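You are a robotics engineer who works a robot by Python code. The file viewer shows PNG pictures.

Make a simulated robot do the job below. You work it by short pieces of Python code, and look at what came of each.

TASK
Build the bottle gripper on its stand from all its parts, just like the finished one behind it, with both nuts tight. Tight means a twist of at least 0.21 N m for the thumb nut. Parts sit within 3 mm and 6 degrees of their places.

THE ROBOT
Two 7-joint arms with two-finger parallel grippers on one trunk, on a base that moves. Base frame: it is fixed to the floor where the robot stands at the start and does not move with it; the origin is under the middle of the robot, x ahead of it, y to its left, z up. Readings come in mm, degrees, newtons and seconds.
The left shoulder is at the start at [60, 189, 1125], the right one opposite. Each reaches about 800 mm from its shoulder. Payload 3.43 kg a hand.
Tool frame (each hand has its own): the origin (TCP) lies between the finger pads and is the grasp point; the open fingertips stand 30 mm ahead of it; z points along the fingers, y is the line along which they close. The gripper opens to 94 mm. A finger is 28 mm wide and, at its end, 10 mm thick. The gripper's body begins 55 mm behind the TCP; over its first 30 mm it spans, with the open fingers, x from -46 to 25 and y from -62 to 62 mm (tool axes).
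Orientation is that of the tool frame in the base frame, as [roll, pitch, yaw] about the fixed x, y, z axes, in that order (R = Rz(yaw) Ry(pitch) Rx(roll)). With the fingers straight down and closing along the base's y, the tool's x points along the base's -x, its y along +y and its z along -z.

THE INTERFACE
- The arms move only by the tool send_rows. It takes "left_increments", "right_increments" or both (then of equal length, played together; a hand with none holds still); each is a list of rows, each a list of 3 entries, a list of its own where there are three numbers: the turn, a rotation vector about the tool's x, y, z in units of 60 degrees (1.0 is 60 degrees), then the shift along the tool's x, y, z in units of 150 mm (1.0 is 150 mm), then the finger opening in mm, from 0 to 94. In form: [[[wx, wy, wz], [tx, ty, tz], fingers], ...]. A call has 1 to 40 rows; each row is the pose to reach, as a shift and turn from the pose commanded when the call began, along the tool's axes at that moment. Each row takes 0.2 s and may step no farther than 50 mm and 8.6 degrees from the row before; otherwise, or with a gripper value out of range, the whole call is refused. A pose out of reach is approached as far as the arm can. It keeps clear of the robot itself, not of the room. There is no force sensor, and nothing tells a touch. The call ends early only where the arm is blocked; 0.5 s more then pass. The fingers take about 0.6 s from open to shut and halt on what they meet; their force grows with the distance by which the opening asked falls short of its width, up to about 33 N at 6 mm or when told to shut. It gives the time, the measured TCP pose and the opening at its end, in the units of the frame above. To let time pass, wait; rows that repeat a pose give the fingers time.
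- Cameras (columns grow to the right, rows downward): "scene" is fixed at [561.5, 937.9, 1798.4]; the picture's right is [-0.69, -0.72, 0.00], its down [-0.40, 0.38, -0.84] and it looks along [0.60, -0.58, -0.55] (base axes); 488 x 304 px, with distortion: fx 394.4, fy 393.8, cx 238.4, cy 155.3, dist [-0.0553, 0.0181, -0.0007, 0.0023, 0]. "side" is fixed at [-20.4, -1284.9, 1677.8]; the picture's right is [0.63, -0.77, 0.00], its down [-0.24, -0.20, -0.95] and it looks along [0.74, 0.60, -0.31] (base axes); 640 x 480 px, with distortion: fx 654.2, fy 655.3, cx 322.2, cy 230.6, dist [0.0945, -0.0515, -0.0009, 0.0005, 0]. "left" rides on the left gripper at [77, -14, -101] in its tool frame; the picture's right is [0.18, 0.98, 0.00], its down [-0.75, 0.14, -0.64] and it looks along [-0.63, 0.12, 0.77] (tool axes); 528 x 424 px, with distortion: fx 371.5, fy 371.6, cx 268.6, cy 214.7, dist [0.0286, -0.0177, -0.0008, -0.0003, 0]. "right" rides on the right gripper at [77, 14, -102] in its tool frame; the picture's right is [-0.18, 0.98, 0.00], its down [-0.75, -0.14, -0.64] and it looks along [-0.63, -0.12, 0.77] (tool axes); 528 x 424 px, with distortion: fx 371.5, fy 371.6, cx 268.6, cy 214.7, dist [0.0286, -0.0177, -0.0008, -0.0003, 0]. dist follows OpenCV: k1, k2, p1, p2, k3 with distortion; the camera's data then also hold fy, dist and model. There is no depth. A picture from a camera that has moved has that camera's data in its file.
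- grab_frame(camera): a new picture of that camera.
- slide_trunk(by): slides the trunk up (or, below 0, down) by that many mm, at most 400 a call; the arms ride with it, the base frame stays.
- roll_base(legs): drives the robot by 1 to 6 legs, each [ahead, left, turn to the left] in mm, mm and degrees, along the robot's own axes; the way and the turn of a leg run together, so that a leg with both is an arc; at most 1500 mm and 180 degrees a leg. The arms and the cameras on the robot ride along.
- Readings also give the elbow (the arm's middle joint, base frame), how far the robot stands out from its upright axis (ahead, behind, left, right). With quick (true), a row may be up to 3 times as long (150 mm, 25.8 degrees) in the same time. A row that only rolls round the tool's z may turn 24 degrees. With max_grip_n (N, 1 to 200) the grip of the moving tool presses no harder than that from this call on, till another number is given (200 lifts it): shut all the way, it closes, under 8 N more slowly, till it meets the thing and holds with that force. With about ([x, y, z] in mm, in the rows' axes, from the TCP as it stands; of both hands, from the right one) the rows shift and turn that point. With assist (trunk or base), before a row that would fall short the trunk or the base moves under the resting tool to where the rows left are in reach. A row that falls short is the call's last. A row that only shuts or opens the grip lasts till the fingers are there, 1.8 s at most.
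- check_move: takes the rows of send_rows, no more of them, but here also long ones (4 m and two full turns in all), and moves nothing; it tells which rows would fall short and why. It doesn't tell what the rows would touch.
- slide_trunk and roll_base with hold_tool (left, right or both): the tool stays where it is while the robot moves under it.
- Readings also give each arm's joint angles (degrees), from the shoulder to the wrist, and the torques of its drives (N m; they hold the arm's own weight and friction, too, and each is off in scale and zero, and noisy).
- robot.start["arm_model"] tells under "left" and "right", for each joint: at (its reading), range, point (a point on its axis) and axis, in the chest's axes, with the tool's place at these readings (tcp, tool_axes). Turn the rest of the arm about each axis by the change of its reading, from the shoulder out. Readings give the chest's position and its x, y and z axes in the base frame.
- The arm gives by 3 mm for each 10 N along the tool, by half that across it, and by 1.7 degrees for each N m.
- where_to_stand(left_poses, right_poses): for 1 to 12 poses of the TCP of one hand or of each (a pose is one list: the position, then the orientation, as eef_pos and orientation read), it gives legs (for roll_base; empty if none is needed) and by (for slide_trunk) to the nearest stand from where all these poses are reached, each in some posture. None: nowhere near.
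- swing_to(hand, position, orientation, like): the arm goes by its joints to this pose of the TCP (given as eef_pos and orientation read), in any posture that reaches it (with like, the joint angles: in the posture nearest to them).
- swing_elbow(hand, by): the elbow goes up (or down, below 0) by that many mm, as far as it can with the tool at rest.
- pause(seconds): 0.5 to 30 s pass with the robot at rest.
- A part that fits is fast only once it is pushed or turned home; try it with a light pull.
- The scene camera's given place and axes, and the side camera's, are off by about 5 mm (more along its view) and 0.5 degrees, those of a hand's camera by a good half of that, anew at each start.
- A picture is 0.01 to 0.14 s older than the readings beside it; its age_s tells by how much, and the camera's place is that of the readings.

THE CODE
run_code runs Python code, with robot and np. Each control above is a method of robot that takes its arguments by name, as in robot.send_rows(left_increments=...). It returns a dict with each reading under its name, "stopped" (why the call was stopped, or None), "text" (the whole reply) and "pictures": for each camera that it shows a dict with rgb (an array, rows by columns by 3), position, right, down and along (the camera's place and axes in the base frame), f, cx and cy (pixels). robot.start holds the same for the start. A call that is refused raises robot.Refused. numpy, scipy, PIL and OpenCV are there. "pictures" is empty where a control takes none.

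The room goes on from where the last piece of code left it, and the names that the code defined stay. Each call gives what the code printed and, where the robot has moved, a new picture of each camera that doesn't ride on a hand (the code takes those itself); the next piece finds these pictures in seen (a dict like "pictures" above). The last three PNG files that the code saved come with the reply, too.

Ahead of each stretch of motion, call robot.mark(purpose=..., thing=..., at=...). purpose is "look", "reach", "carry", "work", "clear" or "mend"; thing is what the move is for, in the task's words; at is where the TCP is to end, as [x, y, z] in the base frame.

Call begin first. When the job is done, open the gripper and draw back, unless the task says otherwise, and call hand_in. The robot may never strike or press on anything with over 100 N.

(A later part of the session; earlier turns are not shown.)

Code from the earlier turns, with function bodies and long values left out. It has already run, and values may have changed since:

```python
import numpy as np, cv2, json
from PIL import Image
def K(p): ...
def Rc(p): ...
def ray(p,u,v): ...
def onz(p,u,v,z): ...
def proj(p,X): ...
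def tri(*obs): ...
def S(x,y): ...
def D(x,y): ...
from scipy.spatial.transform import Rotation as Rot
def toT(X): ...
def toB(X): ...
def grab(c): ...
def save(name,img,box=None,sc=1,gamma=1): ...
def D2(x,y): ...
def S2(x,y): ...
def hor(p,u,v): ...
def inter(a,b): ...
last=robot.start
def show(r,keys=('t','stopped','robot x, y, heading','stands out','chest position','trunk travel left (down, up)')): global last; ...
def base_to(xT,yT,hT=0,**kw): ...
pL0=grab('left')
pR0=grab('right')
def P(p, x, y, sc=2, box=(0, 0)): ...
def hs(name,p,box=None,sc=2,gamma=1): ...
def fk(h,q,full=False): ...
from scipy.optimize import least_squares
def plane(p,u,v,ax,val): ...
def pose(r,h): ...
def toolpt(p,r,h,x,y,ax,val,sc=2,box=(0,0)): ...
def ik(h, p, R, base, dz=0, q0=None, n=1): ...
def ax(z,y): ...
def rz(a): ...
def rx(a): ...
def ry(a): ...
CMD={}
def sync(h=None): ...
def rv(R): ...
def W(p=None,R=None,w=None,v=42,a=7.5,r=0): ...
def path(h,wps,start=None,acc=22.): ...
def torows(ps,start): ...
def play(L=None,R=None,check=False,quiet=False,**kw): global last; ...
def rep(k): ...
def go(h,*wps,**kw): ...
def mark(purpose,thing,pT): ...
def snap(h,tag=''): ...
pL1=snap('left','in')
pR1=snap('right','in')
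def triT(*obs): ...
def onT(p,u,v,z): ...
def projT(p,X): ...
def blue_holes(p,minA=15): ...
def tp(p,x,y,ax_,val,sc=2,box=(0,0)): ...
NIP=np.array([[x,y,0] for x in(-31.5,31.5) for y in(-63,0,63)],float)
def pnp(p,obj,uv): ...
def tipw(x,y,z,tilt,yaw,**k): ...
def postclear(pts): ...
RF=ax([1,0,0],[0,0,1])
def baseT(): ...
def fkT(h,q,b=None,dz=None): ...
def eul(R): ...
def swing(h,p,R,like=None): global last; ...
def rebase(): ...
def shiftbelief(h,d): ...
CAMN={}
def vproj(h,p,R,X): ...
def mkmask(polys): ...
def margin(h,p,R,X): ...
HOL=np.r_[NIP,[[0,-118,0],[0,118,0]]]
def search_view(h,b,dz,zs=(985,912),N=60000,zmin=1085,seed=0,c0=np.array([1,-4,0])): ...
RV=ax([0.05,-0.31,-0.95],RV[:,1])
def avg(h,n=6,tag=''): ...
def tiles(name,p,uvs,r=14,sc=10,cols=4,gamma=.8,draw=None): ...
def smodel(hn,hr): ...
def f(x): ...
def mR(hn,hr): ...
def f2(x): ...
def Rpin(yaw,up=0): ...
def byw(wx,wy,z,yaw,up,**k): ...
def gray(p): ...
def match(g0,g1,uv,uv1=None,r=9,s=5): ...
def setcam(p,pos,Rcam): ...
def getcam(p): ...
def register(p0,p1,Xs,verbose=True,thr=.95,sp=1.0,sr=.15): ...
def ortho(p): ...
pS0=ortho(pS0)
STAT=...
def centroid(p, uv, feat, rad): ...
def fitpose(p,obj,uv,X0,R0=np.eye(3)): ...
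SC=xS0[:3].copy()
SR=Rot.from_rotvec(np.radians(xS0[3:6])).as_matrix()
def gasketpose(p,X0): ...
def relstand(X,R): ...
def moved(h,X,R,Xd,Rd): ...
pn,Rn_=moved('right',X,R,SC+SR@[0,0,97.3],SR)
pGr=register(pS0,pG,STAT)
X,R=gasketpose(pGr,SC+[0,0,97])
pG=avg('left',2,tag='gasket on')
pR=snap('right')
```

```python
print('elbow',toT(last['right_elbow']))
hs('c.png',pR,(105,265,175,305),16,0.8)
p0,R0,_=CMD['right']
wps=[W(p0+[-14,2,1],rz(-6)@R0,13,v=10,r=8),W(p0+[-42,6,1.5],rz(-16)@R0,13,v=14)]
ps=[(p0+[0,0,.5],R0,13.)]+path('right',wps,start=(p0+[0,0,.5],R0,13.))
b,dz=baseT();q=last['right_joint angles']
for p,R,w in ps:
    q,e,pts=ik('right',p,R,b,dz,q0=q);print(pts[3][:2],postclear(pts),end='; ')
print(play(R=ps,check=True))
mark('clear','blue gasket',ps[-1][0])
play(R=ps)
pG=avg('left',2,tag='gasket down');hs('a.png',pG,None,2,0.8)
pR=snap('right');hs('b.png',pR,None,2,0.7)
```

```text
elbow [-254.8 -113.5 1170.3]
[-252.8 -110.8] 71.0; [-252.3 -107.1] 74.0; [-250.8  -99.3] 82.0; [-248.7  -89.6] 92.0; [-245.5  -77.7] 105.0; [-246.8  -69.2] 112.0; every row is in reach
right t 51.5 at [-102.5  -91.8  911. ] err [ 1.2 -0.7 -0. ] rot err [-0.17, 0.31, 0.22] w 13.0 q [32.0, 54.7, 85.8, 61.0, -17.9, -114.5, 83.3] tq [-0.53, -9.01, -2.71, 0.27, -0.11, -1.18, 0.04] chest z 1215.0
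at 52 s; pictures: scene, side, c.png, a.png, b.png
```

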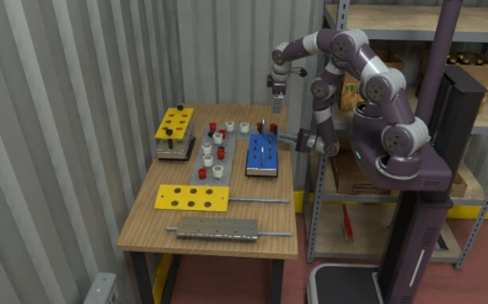

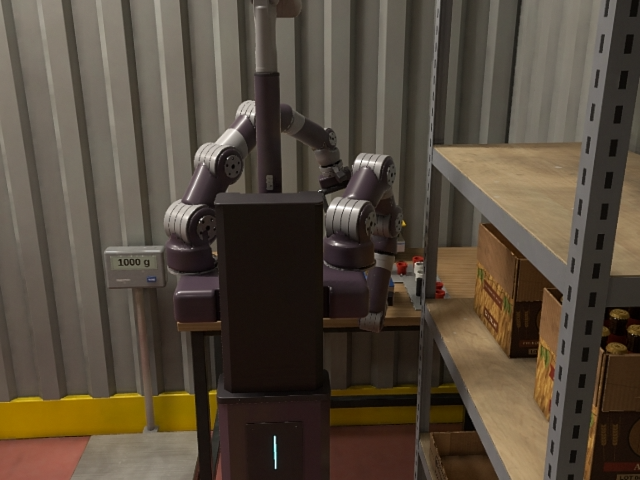

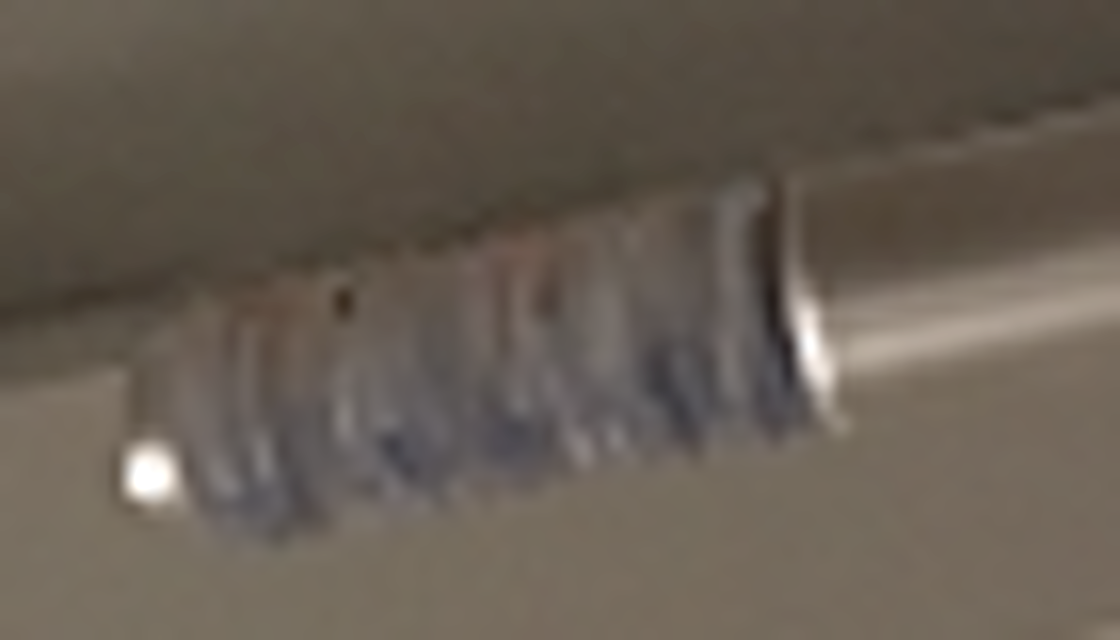

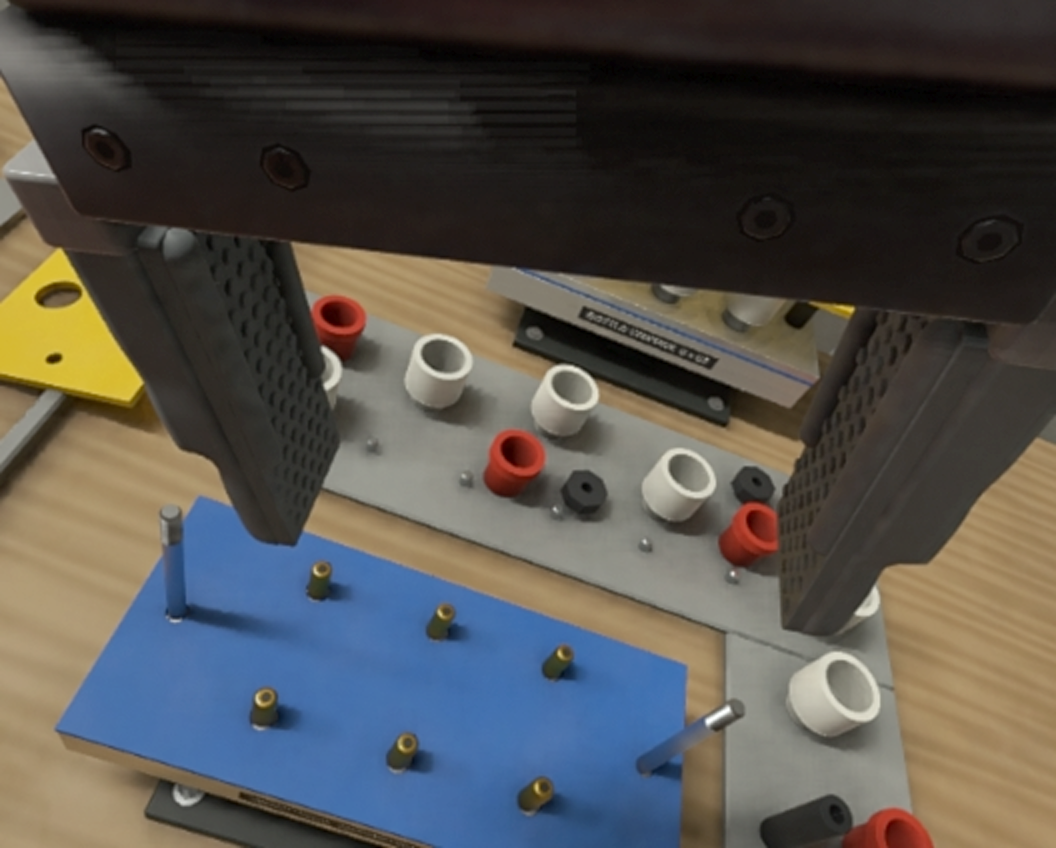

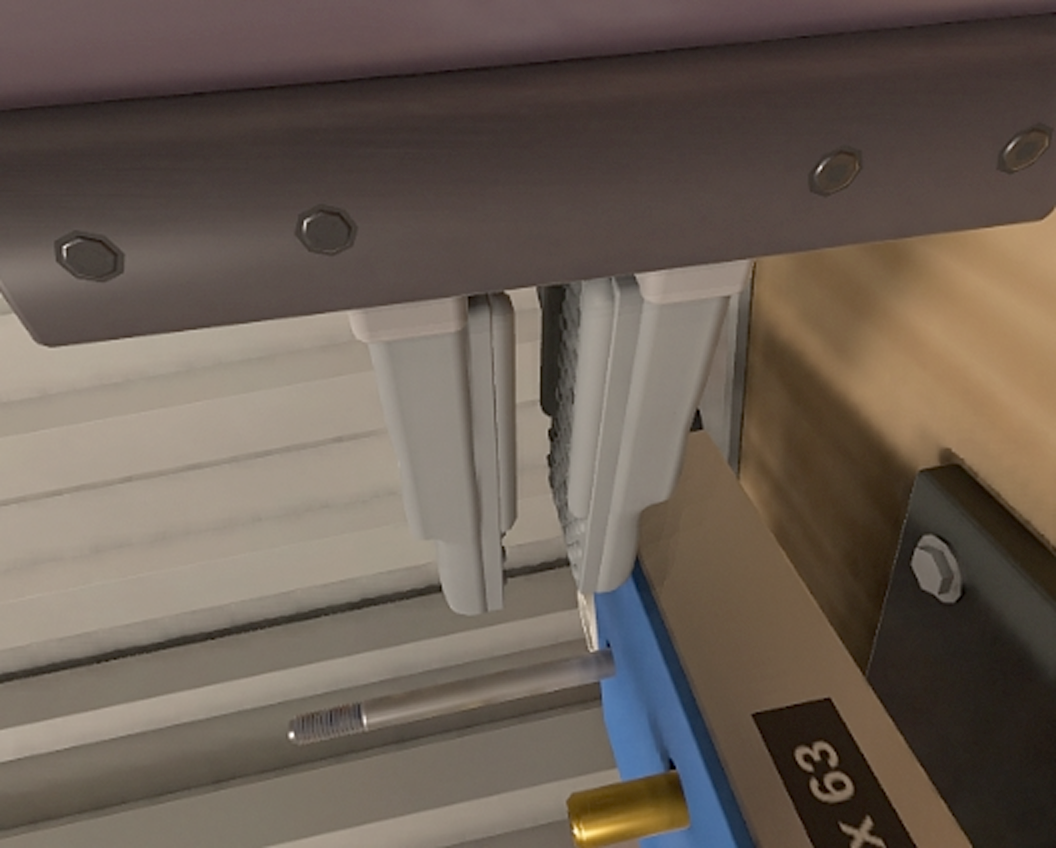

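```python
# plate frame: x along its length, y across (left), top face z=0
o0=np.array([[-118,0,0],[-63,31.5,0],[0,-31.5,0],[63,-31.5,0],[-138,-60,0]],float)
u0=np.array([P(pL0,x,y,4,(0,120))[1:] for x,y in[(316,689),(299,450),(719,171),(680,26),(552,846)]])
o1=np.array([[118,0,0],[138,60,0],[138,-60,0],[63,31.5,0]],float)
u1=np.array([P(pL1,x,y)[1:] for x,y in[(181,728),(84,660),(312,717),(55,833)]])
def f(x):
    R=Rot.from_rotvec(np.radians(x[3:])).as_matrix();return np.r_[(projT(pL0,o0@R.T+x[:3])-u0).ravel(),(projT(pL1,o1@R.T+x[:3])-u1).ravel()]
o=least_squares(f,[142,428,840,11,0,0]);print(o.x,o.fun)
for p,ob,u in((pL0,o0,u0),(pL1,o1,u1)):
    X,R,e=fitpose(p,ob,u,o.x[:3],Rot.from_rotvec(np.radians(o.x[3:])).as_matrix());print(X,np.degrees(rv(R)),np.abs(e).max())
GP=o.x[:3].copy();GR=Rot.from_rotvec(np.radians(o.x[3:])).as_matrix()
print('bar',onT(*P(pL0,110,628),835),onT(*P(pL0,133,633),835),onT(*P(pL1,217,612),835),onT(*P(pL1,236,614),835))
print('table left edge',onT(*P(pL1,190,455),821),onT(*P(pL1,90,625),821))
Rgp=GR@ax([0,-1,0],[0,0,-1]);pgp=GP+GR@[24,57,-3];print(pgp,Rgp.round(2).tolist())
for b in((-200,200,0),(-240,200,0),(-280,200,0)):
    for d in([0,0,0],[0,50,10],[0,50,130]):
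        q,e,pts=ik('left',pgp+d,Rgp,b,90,n=6);print(b,d,q,e)
RFl=ax([1,0,0],[0,0,-1])
for b in((-480,200,0),(-480,140,0),(-520,140,0)):
    for z in(1005,910):
        q,e,pts=ik('left',[-58,20,z],ry(-4)@RFl,b,90,q0=[-60,50,60,60,60,-90,-90]);print(b,z,q,e,pts[3])
```

```text
[135.2 403.1 884.4 -11.3  -7.7  -3. ] [ -1.5   1.5  -6.1   4.2  13.  -13.  -18.   -0.9   3.2   3.9   3.9   2.1  -2.    3.1  -0.8   8.1   5.2 -10.2]
[121.3 396.7 902.2] [-14.4  -4.2   2. ] 15.078614120805014
[147.7 421.8 843.8] [13.5  3.6  1.3] 0.2605180383259835
bar [  7.9 438.5 835. ] [  7.6 427.7 835. ] [327.4 436.5 835. ] [328.2 425.5 835. ]
table left edge [435.6 512.2 821. ] [312.  511.4 821. ]
[163.  457.4 873.9] [[-0.99, 0.13, -0.06], [0.04, -0.2, -0.98], [-0.14, -0.97, 0.19]]
(-200, 200, 0) [0, 0, 0] [  40.7   83.1  -12.3  114.1   58.4   54.  -105.1] 142.4
(-200, 200, 0) [0, 50, 10] [  45.7   80.8  -12.3  112.1   54.1   54.  -101.7] 152.4
(-200, 200, 0) [0, 50, 130] [ 45.3  61.  -12.3 127.3  55.6  54.  -98.3] 165.0
(-240, 200, 0) [0, 0, 0] [  36.    82.   -12.3  109.8   62.5   54.  -100.5] 151.3
(-240, 200, 0) [0, 50, 10] [ 41.2  80.2 -12.3 108.   58.4  54.  -97.7] 160.4
(-240, 200, 0) [0, 50, 130] [ 40.5  60.5 -12.3 122.5  60.   54.  -93.4] 171.8
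(-280, 200, 0) [0, 0, 0] [  34.7  144.7  -25.     3.   -91.1 -114.  -171. ] 150.4
(-280, 200, 0) [0, 50, 10] [  40.3  143.   -25.     3.   -91.1 -114.  -171. ] 149.7
(-280, 200, 0) [0, 50, 130] [  37.7  133.9  -25.     3.   -82.7 -114.  -171. ] 138.7
(-480, 200, 0) 1005 [-66.8  48.1  78.2  20.9  68.1 -81.1  59.7] 0.0 [-332.   181.8 1199.2]
(-480, 200, 0) 910 [-66.8  76.4  62.2  10.7  67.8 -81.9  61.7] 0.0 [-328.9  174.6 1110.5]
(-480, 140, 0) 1005 [-62.9  36.3  89.4  29.6  63.5 -82.7  68. ] 0.0 [-328.6  148.8 1222. ]
(-480, 140, 0) 910 [-62.9  65.5  76.   17.1  63.2 -84.2  71. ] 0.0 [-322.3  136.7 1135. ]
(-520, 140, 0) 1005 [-57.3  40.7  84.1  28.4  58.6 -79.5  67.3] 0.0 [-345.3  148.9 1216.5]
(-520, 140, 0) 910 [-57.3  69.   70.2  16.8  58.2 -81.   69.8] 0.0 [-339.1  139.2 1128.9]
at 52 s; pictures: none, as the robot has not moved
```

```python
o0=np.array([[-118,0,0],[-63,31.5,0],[63,-31.5,0],[118,0,0],[-138,-60,0]],float)
o=least_squares(f,[142,428,840,11,0,0]);print(o.x,o.fun)
for p,ob,u in((pL0,o0,u0),(pL1,o1,u1)):
    X,R,e=fitpose(p,ob,u,o.x[:3],Rot.from_rotvec(np.radians(o.x[3:])).as_matrix());print(X,np.degrees(rv(R)),np.abs(e).max())
GP=o.x[:3].copy();GR=Rot.from_rotvec(np.radians(o.x[3:])).as_matrix()
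Rgp=GR@ax([0,-1,0],[0,0,-1]);pgp=GP+GR@[24,57,-3];print(pgp,Rgp.round(2).tolist())
for sg in(-1,1):
  Rq=GR@ax([0,-1,0],[0,0,sg])
  for b in((-200,200,0),(-260,200,0)):
    for d in([0,0,0],[0,50,130]):
        for q0 in([40,60,60,40,130,-90,-90],[40,60,60,40,130,-90,90],[40,60,60,40,-130,-90,-90],[40,60,60,40,-130,-90,90]):
            q,e,pts=ik('left',pgp+d,Rq,b,90,q0=q0)
            if e<1: print(sg,b,d,q,e);break
```

```text
[146.8 425.1 839.4  11.7   0.2  -0.1] [-0.5  0.2 -0.7 -0.2 -0.6  0.1 -0.1 -0.4  0.6  0.3  0.4  0.2 -0.3  0.7  0.4 -0.4  0.7 -0.5]
[145.6 424.5 841.3] [12.3  0.5  0.2] 0.40504259192698555
[147.7 421.8 843.8] [13.5  3.6  1.3] 0.26051789585488905
[170.9 481.5 847.9] [[-1.0, -0.0, -0.0], [0.0, 0.2, -0.98], [0.0, -0.98, -0.2]]
-1 (-200, 200, 0) [0, 0, 0] [  43.2   84.9   39.    28.1 -134.   -97.9  110.4] 0.0
-1 (-200, 200, 0) [0, 50, 130] [  47.7   58.9   47.4   38.3 -137.2 -104.9  114. ] 0.0
-1 (-260, 200, 0) [0, 0, 0] [  38.2  100.2   19.3   21.9 -128.1 -102.8  120.4] 0.0
-1 (-260, 200, 0) [0, 50, 130] [  42.7   71.1   34.5   30.5 -130.8 -108.4  122.6] 0.0
1 (-200, 200, 0) [0, 0, 0] [  43.2   84.9   39.    28.1 -134.1  -97.9  -69.6] 0.0
1 (-200, 200, 0) [0, 50, 130] [  47.7   58.9   47.4   38.3 -137.2 -104.9  -66. ] 0.0
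1 (-260, 200, 0) [0, 0, 0] [  38.2  100.2   19.3   21.9 -128.1 -102.8  -59.6] 0.0
1 (-260, 200, 0) [0, 50, 130] [  42.7   71.1   34.5   30.5 -130.8 -108.4  -57.4] 0.0
at 52 s; pictures: none, as the robot has not moved
```

```python
b,dz=baseT();print(b,dz)
BP=np.array([-205,200,0.]);off=np.array([b[0]-BP[0],b[1]-BP[1],0])
pgp=GP+GR@[24,56,-2.7]
ppre=pgp+[0,55,105]
qL,e,_=ik('left',ppre+off,Rgp,b,dz,q0=[47,59,47,38,-137,-105,114]);print(ppre+off,qL,e)
qa=np.array(last['left_joint angles'])
for t in np.linspace(0,1,9):
    p,R,pts=fkT('left',qa+t*(qL-qa));print(p,(p+R@[0,0,30]),(p+R@[90,-14,-105]),pts[5])
BQ=(-480,140,0)
Mi=np.diag([1,-1,1.])
RVr=Mi@RV@Mi;pVr=np.array([-55,-26,1156.])
X=np.r_[HOL+[0,0,990],NIP+[0,0,914]]+[-1,-3,0]
print(margin('right',pVr,RVr,X),ik('right',pVr,RVr,BQ,dz,q0=[0,20,20,90,10,45,0])[:2])
offr=np.array([b[0]-BQ[0],b[1]-BQ[1],0])
qR,e,_=ik('right',pVr+offr,RVr,b,dz,q0=[0,20,20,90,10,45,0])
pu=np.array([-60,-30,1085.]);Ru=rz(-10)@ry(25)@RF@rz(-30)
qu,e,_=ik('right',pu,Ru,b,dz);print(qu,e)
for t in np.linspace(0,1,9):
    p,R,pts=fkT('right',qu+t*(qR-qu));print(p,(p+R@[0,0,30]),(p+R@[90,14,-105]),pts[5])
```

```text
(np.float64(-477.13234795187986), np.float64(222.42985981636178), np.float64(0.4022652681341299)) 90.49999999999977
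[-101.2  557.9  953. ] [  47.    66.5   43.4   33.9 -136.8 -105.3  114.6] 0.0
[ -53.3   19.2 1153.3] [ -51.8   10.  1124.8] [-148.2   35.8 1253.5] [ -63.4   82.  1348.2]
[  97.1  104.8 1127.8] [ 110.4   98.1 1101.7] [ -27.6   93.5 1188. ] [   6.5  150.6 1305.9]
[ 203.4  199.6 1121.1] [ 224.5  194.4 1100.5] [  67.7  176.6 1140.5] [  58.8  235.5 1261.9]
[ 260.   285.5 1113.2] [ 285.   278.8 1098. ] [ 122.6  268.  1102.2] [  89.3  331.6 1216.9]
[ 267.8  357.1 1089.4] [ 293.   346.  1077.4] [ 131.1  357.4 1064.6] [  95.8  432.7 1171.2]
[ 228.7  417.  1048.1] [ 250.7  400.2 1036.8] [  93.6  441.5 1026.4] [  77.7  532.1 1125.6]
[ 146.3  469.7 1000.6] [162.3 447.2 988.8] [ 16.8 520.1 995.3] [  36.5  623.2 1080.6]
[ 30.5 516.6 964.2] [ 38.5 489.7 953.6] [-84.7 592.5 981.4] [ -24.6  700.3 1036.7]
[-101.2  557.9  953. ] [-101.3  528.5  947. ] [-191.   658.   988.3] [-100.8  758.6  994.6]
[ 38.5  77.4  51.6  24.2 103.8  60.2   6.   28.3  69.   49.7  28.6  32.2  98.4  91.7] (array([  6.5,   7.4,  21.5, 100.6,  23.4,  52.2, -20.2]), np.float64(0.0))
[ 10.8  -0.1  52.9 128.3  -0.4 -66.   60. ] 0.0
[ -60.  -30. 1085.] [ -33.2  -34.7 1072.3] [-152.6   72.6 1099.6] [-243.     2.3 1171.7]
[ -46.9  -37.9 1071.7] [ -22.4  -43.3 1055.2] [-141.    62.7 1090.3] [-214.2   -1.3 1184.4]
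[ -37.9  -40.9 1063.9] [ -16.2  -46.3 1043.9] [-134.8   55.2 1090.2] [-186.5   -4.2 1200.2]
[ -32.6  -38.  1061.8] [ -13.9  -42.7 1038.8] [-132.9   50.6 1099.5] [-160.3   -6.4 1219. ]
[ -30.5  -28.7 1066. ] [ -15.1  -31.8 1040.5] [-133.8   48.6 1117.8] [-135.9   -7.9 1240.7]
[ -31.3  -13.4 1077.2] [ -19.2  -14.  1049.7] [-136.5   48.  1144.2] [-113.6   -8.7 1264.9]
[ -34.9    7.1 1095.7] [ -26.3    9.5 1067.1] [-140.    47.2 1177.4] [ -93.7   -8.8 1291.5]
[ -41.7   31.1 1122. ] [ -36.6   36.9 1093. ] [-143.8   44.7 1215.4] [ -76.5   -8.2 1320.2]
[ -52.1   56.4 1156. ] [ -50.6   65.7 1127.5] [-147.1   39.5 1256.1] [ -62.4   -7.  1350.7]
at 52 s; pictures: none, as the robot has not moved
```

```python
best=None;rs=np.random.RandomState(1)
for i in range(4000):
    p=np.array([-55,-30,1156.])+rs.uniform(-30,30,3)*[1,1,.3];R=Rot.from_rotvec(np.radians(rs.uniform(-10,10,3))).as_matrix()@RVr
    m=margin('right',p,R,X);v=min(m[:8].min(),m[8:].min()+10,margin('right',p,R,np.array([[0,-121,981.5],[0,115,981.5],[60,-141,890],[-60,135,890]])).min()+10)
    if best is None or v>best[0]: best=(v,p,R,m)
print(best[0],best[1],best[3]);pVr,RVr=best[1],best[2]
qR,e,_=ik('right',pVr+offr,RVr,b,dz,q0=[0,20,20,90,10,45,0]);print(qR,e)
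mark('reach','steel plate',pgp)
r=swing('left',ppre+off,Rgp,qL)
mid=fkT('right',qu+.55*(qR-qu)*[1,1,1,1,0,1,1])
ps=path('right',[W([-92,-70,1010],rz(-14)@ry(8)@RF,r=40),W(pu,Ru,40,r=20),W(mid[0]+[0,0,15],mid[1],70,r=20),W(pVr+offr,RVr,94)])
print(len(ps),play(R=ps,check=True))
```

```text
11.91 [ -27.1  -40.3 1160.7] [58.  70.7 57.3 18.8 99.  64.9 29.7 14.2 65.9 55.4 44.9 22.4 89.  97.4]
[  8.3  29.9 -12.3 112.6  22.7  54.  -27.7] 25.4
None
left t 55.7 at [-100.3  558.   952.7] err [ 0.9  0.1 -0.3] rot err [0.13, -0.28, -0.21] w 94.3 q [46.8, 71.7, 14.8, 65.2, -137.7, -99.2, 108.9] tq [-0.32, -14.29, -8.64, -0.9, 0.38, -1.79, 0.03] chest z 1194.4
23 every row is in reach
at 56 s; pictures: scene, side
```

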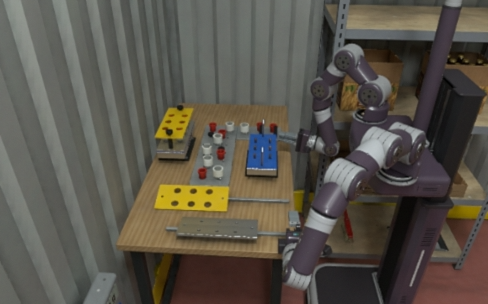

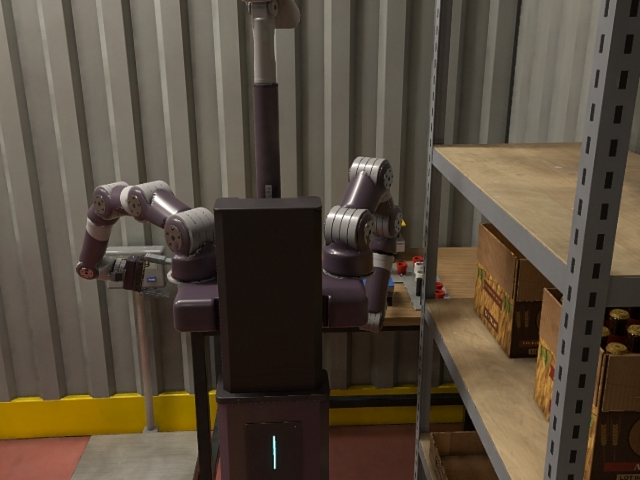

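```python
b,dz=baseT();rep('right')
RV0=Mi@RV@Mi;c=[];rs=np.random.RandomState(1)
for i in range(6000):
    p=np.array([-55,-30,1145.])+rs.uniform(-40,40,3)*[1,1,.5];R=rz(rs.uniform(-25,25))@Rot.from_rotvec(np.radians(rs.uniform(-16,16,3))).as_matrix()@RV0
    m=margin('right',p,R,X);v=min(m[:8].min(),m[8:].min()+10,margin('right',p,R,np.array([[0,-121,981.5],[0,115,981.5]])).min()+5)
    c.append((v,p,R,m))
c.sort(key=lambda x:-x[0]);n=0
for v,p,R,m in c[:150]:
    q,e,_=ik('right',p,R,BQ,dz,q0=[0,20,20,90,10,45,0])
    if e<.1 and q[5]<50 and q[2]>0:
        cam=p+R@CAMN['right'][0];print(round(v),p,cam,q,m.astype(int));n+=1
        if n==1: pVr,RVr,qR=p,R,q
        if n>4: break
mid=fkT('right',qu+.55*(qR-qu)*[1,1,1,1,0,1,1])
ps=path('right',[W([-92,-70,1010],rz(-14)@ry(8)@RF,r=40),W(pu,Ru,40,r=20),W(mid[0]+[0,0,30],mid[1],70,r=20),W(pVr+offr,RVr,94)])
print(len(ps),play(R=ps,check=True),mid[0])
```

```text
right t 55.7 at [-102.3  -90.5  910.2] err [ 1.4  0.6 -0.8] rot err [-0.27, 0.34, 0.22] w 13.0 q [32.2, 48.5, 87.2, 66.1, -18.1, -114.6, 83.2] tq [-0.5, -9.21, -2.98, 0.36, -0.17, -1.2, 0.01] chest z 1194.4
21 [ -81.4    4.5 1164.1] [-153.2   32.9 1266.8] [ -2.4  -0.5  18.4 107.8  14.6  49.1  21.1] [ 43 111  58  70  83  26  21  40  56  82  36  79 101  60]
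20 [ -89.9  -21.9 1135.3] [-164.1  -16.7 1240.1] [  8.3   0.7  22.9 109.5  28.7  49.1  -4.8] [ 36 115  58  39  77  20  26  24  36 105  63  60 106  60]
20 [ -61.6  -16.9 1146.4] [-153.9  -33.5 1234.2] [  3.1   1.2  22.2 105.5  20.5  45.3 -22.2] [ 57  64  48  20 101  63  34  19  38  24  11  43  91  79]
17 [ -79.9  -12.  1155.2] [-178.8  -29.  1235.4] [  1.1  -5.7  23.  111.7  19.1  39.9 -23.3] [66 63 53 22 98 70 42 17 23 16  8 59 81 72]
17 [ -39.1  -14.9 1135.1] [-125.3  -24.8 1229.9] [  0.2   8.6  20.2  99.   13.4  48.5 -13.9] [ 68  53  38  30 114  42  38  21  29  18   6  51  90  75]
19 right hand would fall short: row 15, 16, 17, 18, 19 (row 15: the arm can't take that pose from this posture; short by 18.0 mm and 7.0 degrees; another posture of the arm reaches the last pose; with assist the robot looks for a place from which the rows are in reach) [ -30.1   14.8 1074.4]
at 56 s; pictures: scene, side
```

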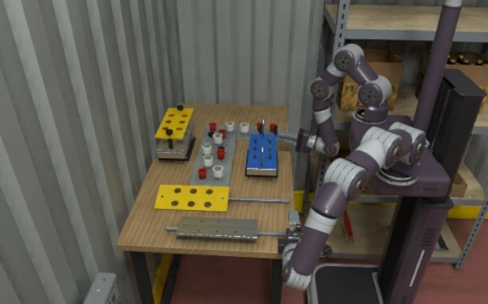

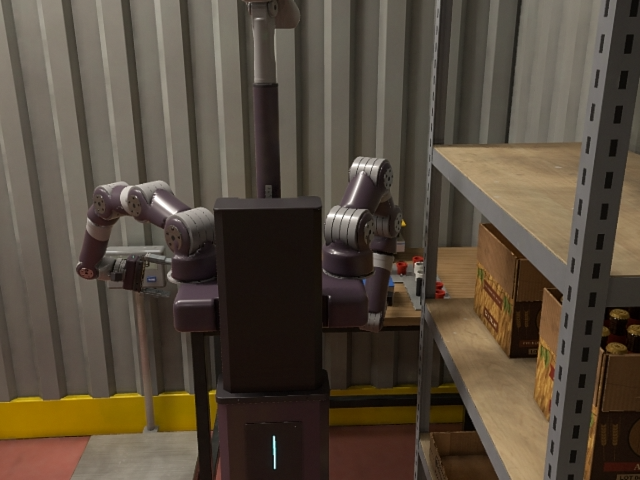

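```python
qu,e,_=ik('right',pu,Ru,b,dz);qR,e,_=ik('right',pVr+offr,RVr,b,dz,q0=qR);print(qu,qR,e)
print([ (fkT('right',qu+t*(qR-qu))[0]).round().tolist() for t in (.25,.5,.75)])
mark('clear','blue gasket',pVr+offr)
go('right',W([-92,-70,1010],rz(-14)@ry(8)@RF,r=40),W(pu,Ru,94))
swing('right',pVr+offr,RVr,qR)
mark('reach','steel plate',pgp)
def base_go(x,y,hd=0,**kw):
    b0,dz0=baseT();r=base_to(x,y,hd,**kw)
    for h in('left','right'):
        p,R=pose(last,h);CMD[h]=(p,R,CMD[h][2])
    return r
r=base_go(-207,200)
pL2=avg('left',3,'steel');hs('a.png',pL2,None,2.5,0.8)
pR13=avg('right',3,'board');hs('b.png',pR13,None,2.5,0.8)
```

```text
[ 11.4  -5.3  51.1 130.1  -1.  -60.8  60.1] [ -1.6  -0.7  18.5 108.   14.6  49.1  20.6] 0.0
[[-39.0, -21.0, 1074.0], [-34.0, 3.0, 1083.0], [-47.0, 42.0, 1113.0]]
right t 58.6 at [ -57.2  -31.5 1084.2] err [ 2.8 -1.5 -0.8] rot err [0.23, 0.19, 0.1] w 94.0 q [11.7, -6.7, 56.3, 126.2, -1.6, -60.6, 60.4] tq [-0.22, -6.23, -7.18, -2.07, -0.01, -1.14, 0.07] chest z 1204.6
None
right t 60.9 at [ -78.9   87.7 1164.2] err [-0.4  0.8  0.1] rot err [-0.25, -0.21, 0.02] w 94.0 q [-1.8, 0.0, 18.4, 109.5, 14.8, 46.8, 20.2] tq [-0.11, -7.09, -7.28, -4.55, 0.23, -0.03, -0.02] chest z 1204.6
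t 63.5; stopped None; robot x, y, heading [1243.7, -114.9, 42.5]; stands out [442.0, 251.0, 577.0, 266.0]; chest position [1244.4, -109.1, 1204.7]; trunk travel left (down, up) [-777.0, 213.0]; 
left T [177.9 532.9 954.2] [-101.6, -0.1, -138.3] w 94.3 q [46.9, 74.0, 14.6, 63.4, -137.8, -99.2, 108.8]
right T [ 197.7   62.6 1163.5] [167.6, 0.0, -165.8] w 94.0 q [-1.7, -0.1, 18.5, 109.5, 14.9, 46.7, 20.1]
base T [-203.2  197.2    0. ]
at 64 s; pictures: scene, side, a.png, b.png
```

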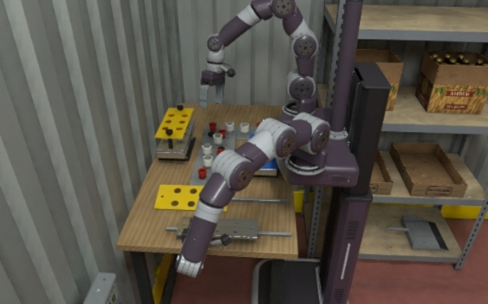

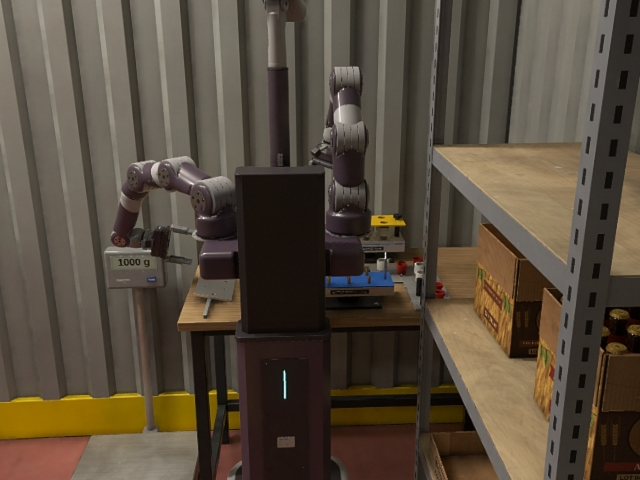

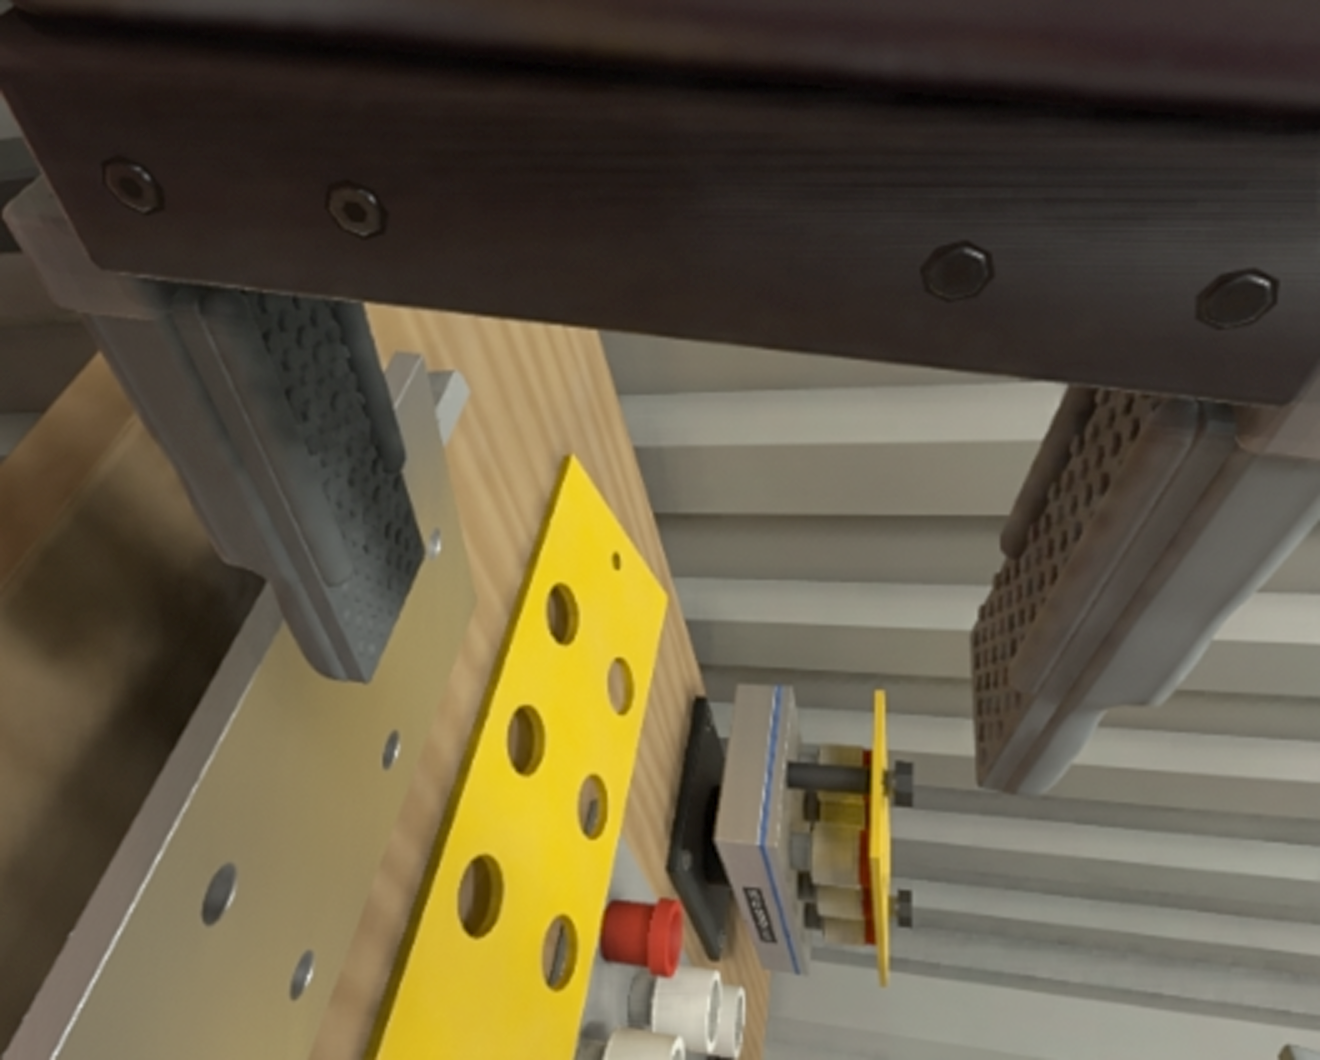

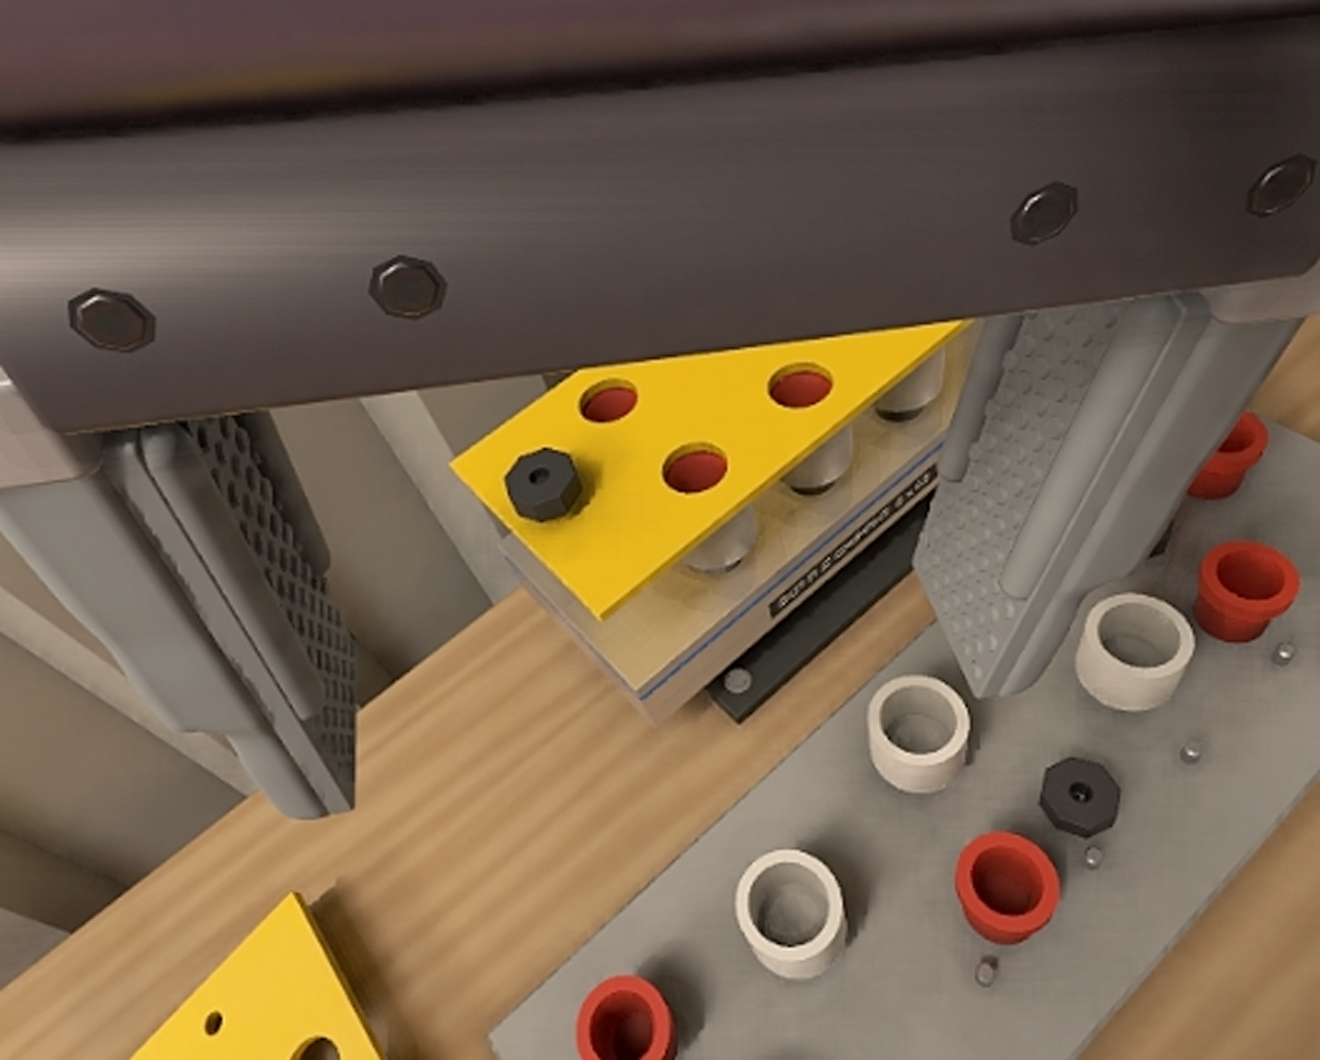

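```python
hs('a.png',pL2,(255,265,385,405),9,0.8)
pix=[(219,893),(302,975),(392,749),(435,545),(419,355),(397,353),(476,607),(126,950)]
uvG=np.array([P(pL2,x,y,2.5)[1:] for x,y in pix])
pf=[(294,544),(340,441),(783,628),(778,503)]
uvF=np.array([P(pL1,x,y)[1:] for x,y in pf])
tiles('b.png',pL2,uvG,r=14,sc=12)
tiles('t1.png',pL1,uvF,r=12,sc=14);tiles('t2.png',pS0,uvF,r=12,sc=14)
uvFR=np.array([P(pR1,x,y)[1:] for x,y in [(284,648),(285,513),(783,558),(732,452)]])
tiles('t3.png',pR13,uvFR,r=12,sc=14);tiles('t4.png',pR0,uvFR,r=12,sc=14)
Image.fromarray(np.vstack([np.array(Image.open(f't{i}.png')) for i in(1,2,3,4)])).save('c.png')
import os
for i in(1,2,3,4): os.remove(f't{i}.png')
```

```text
at 64 s; pictures: a.png, b.png, c.png
```

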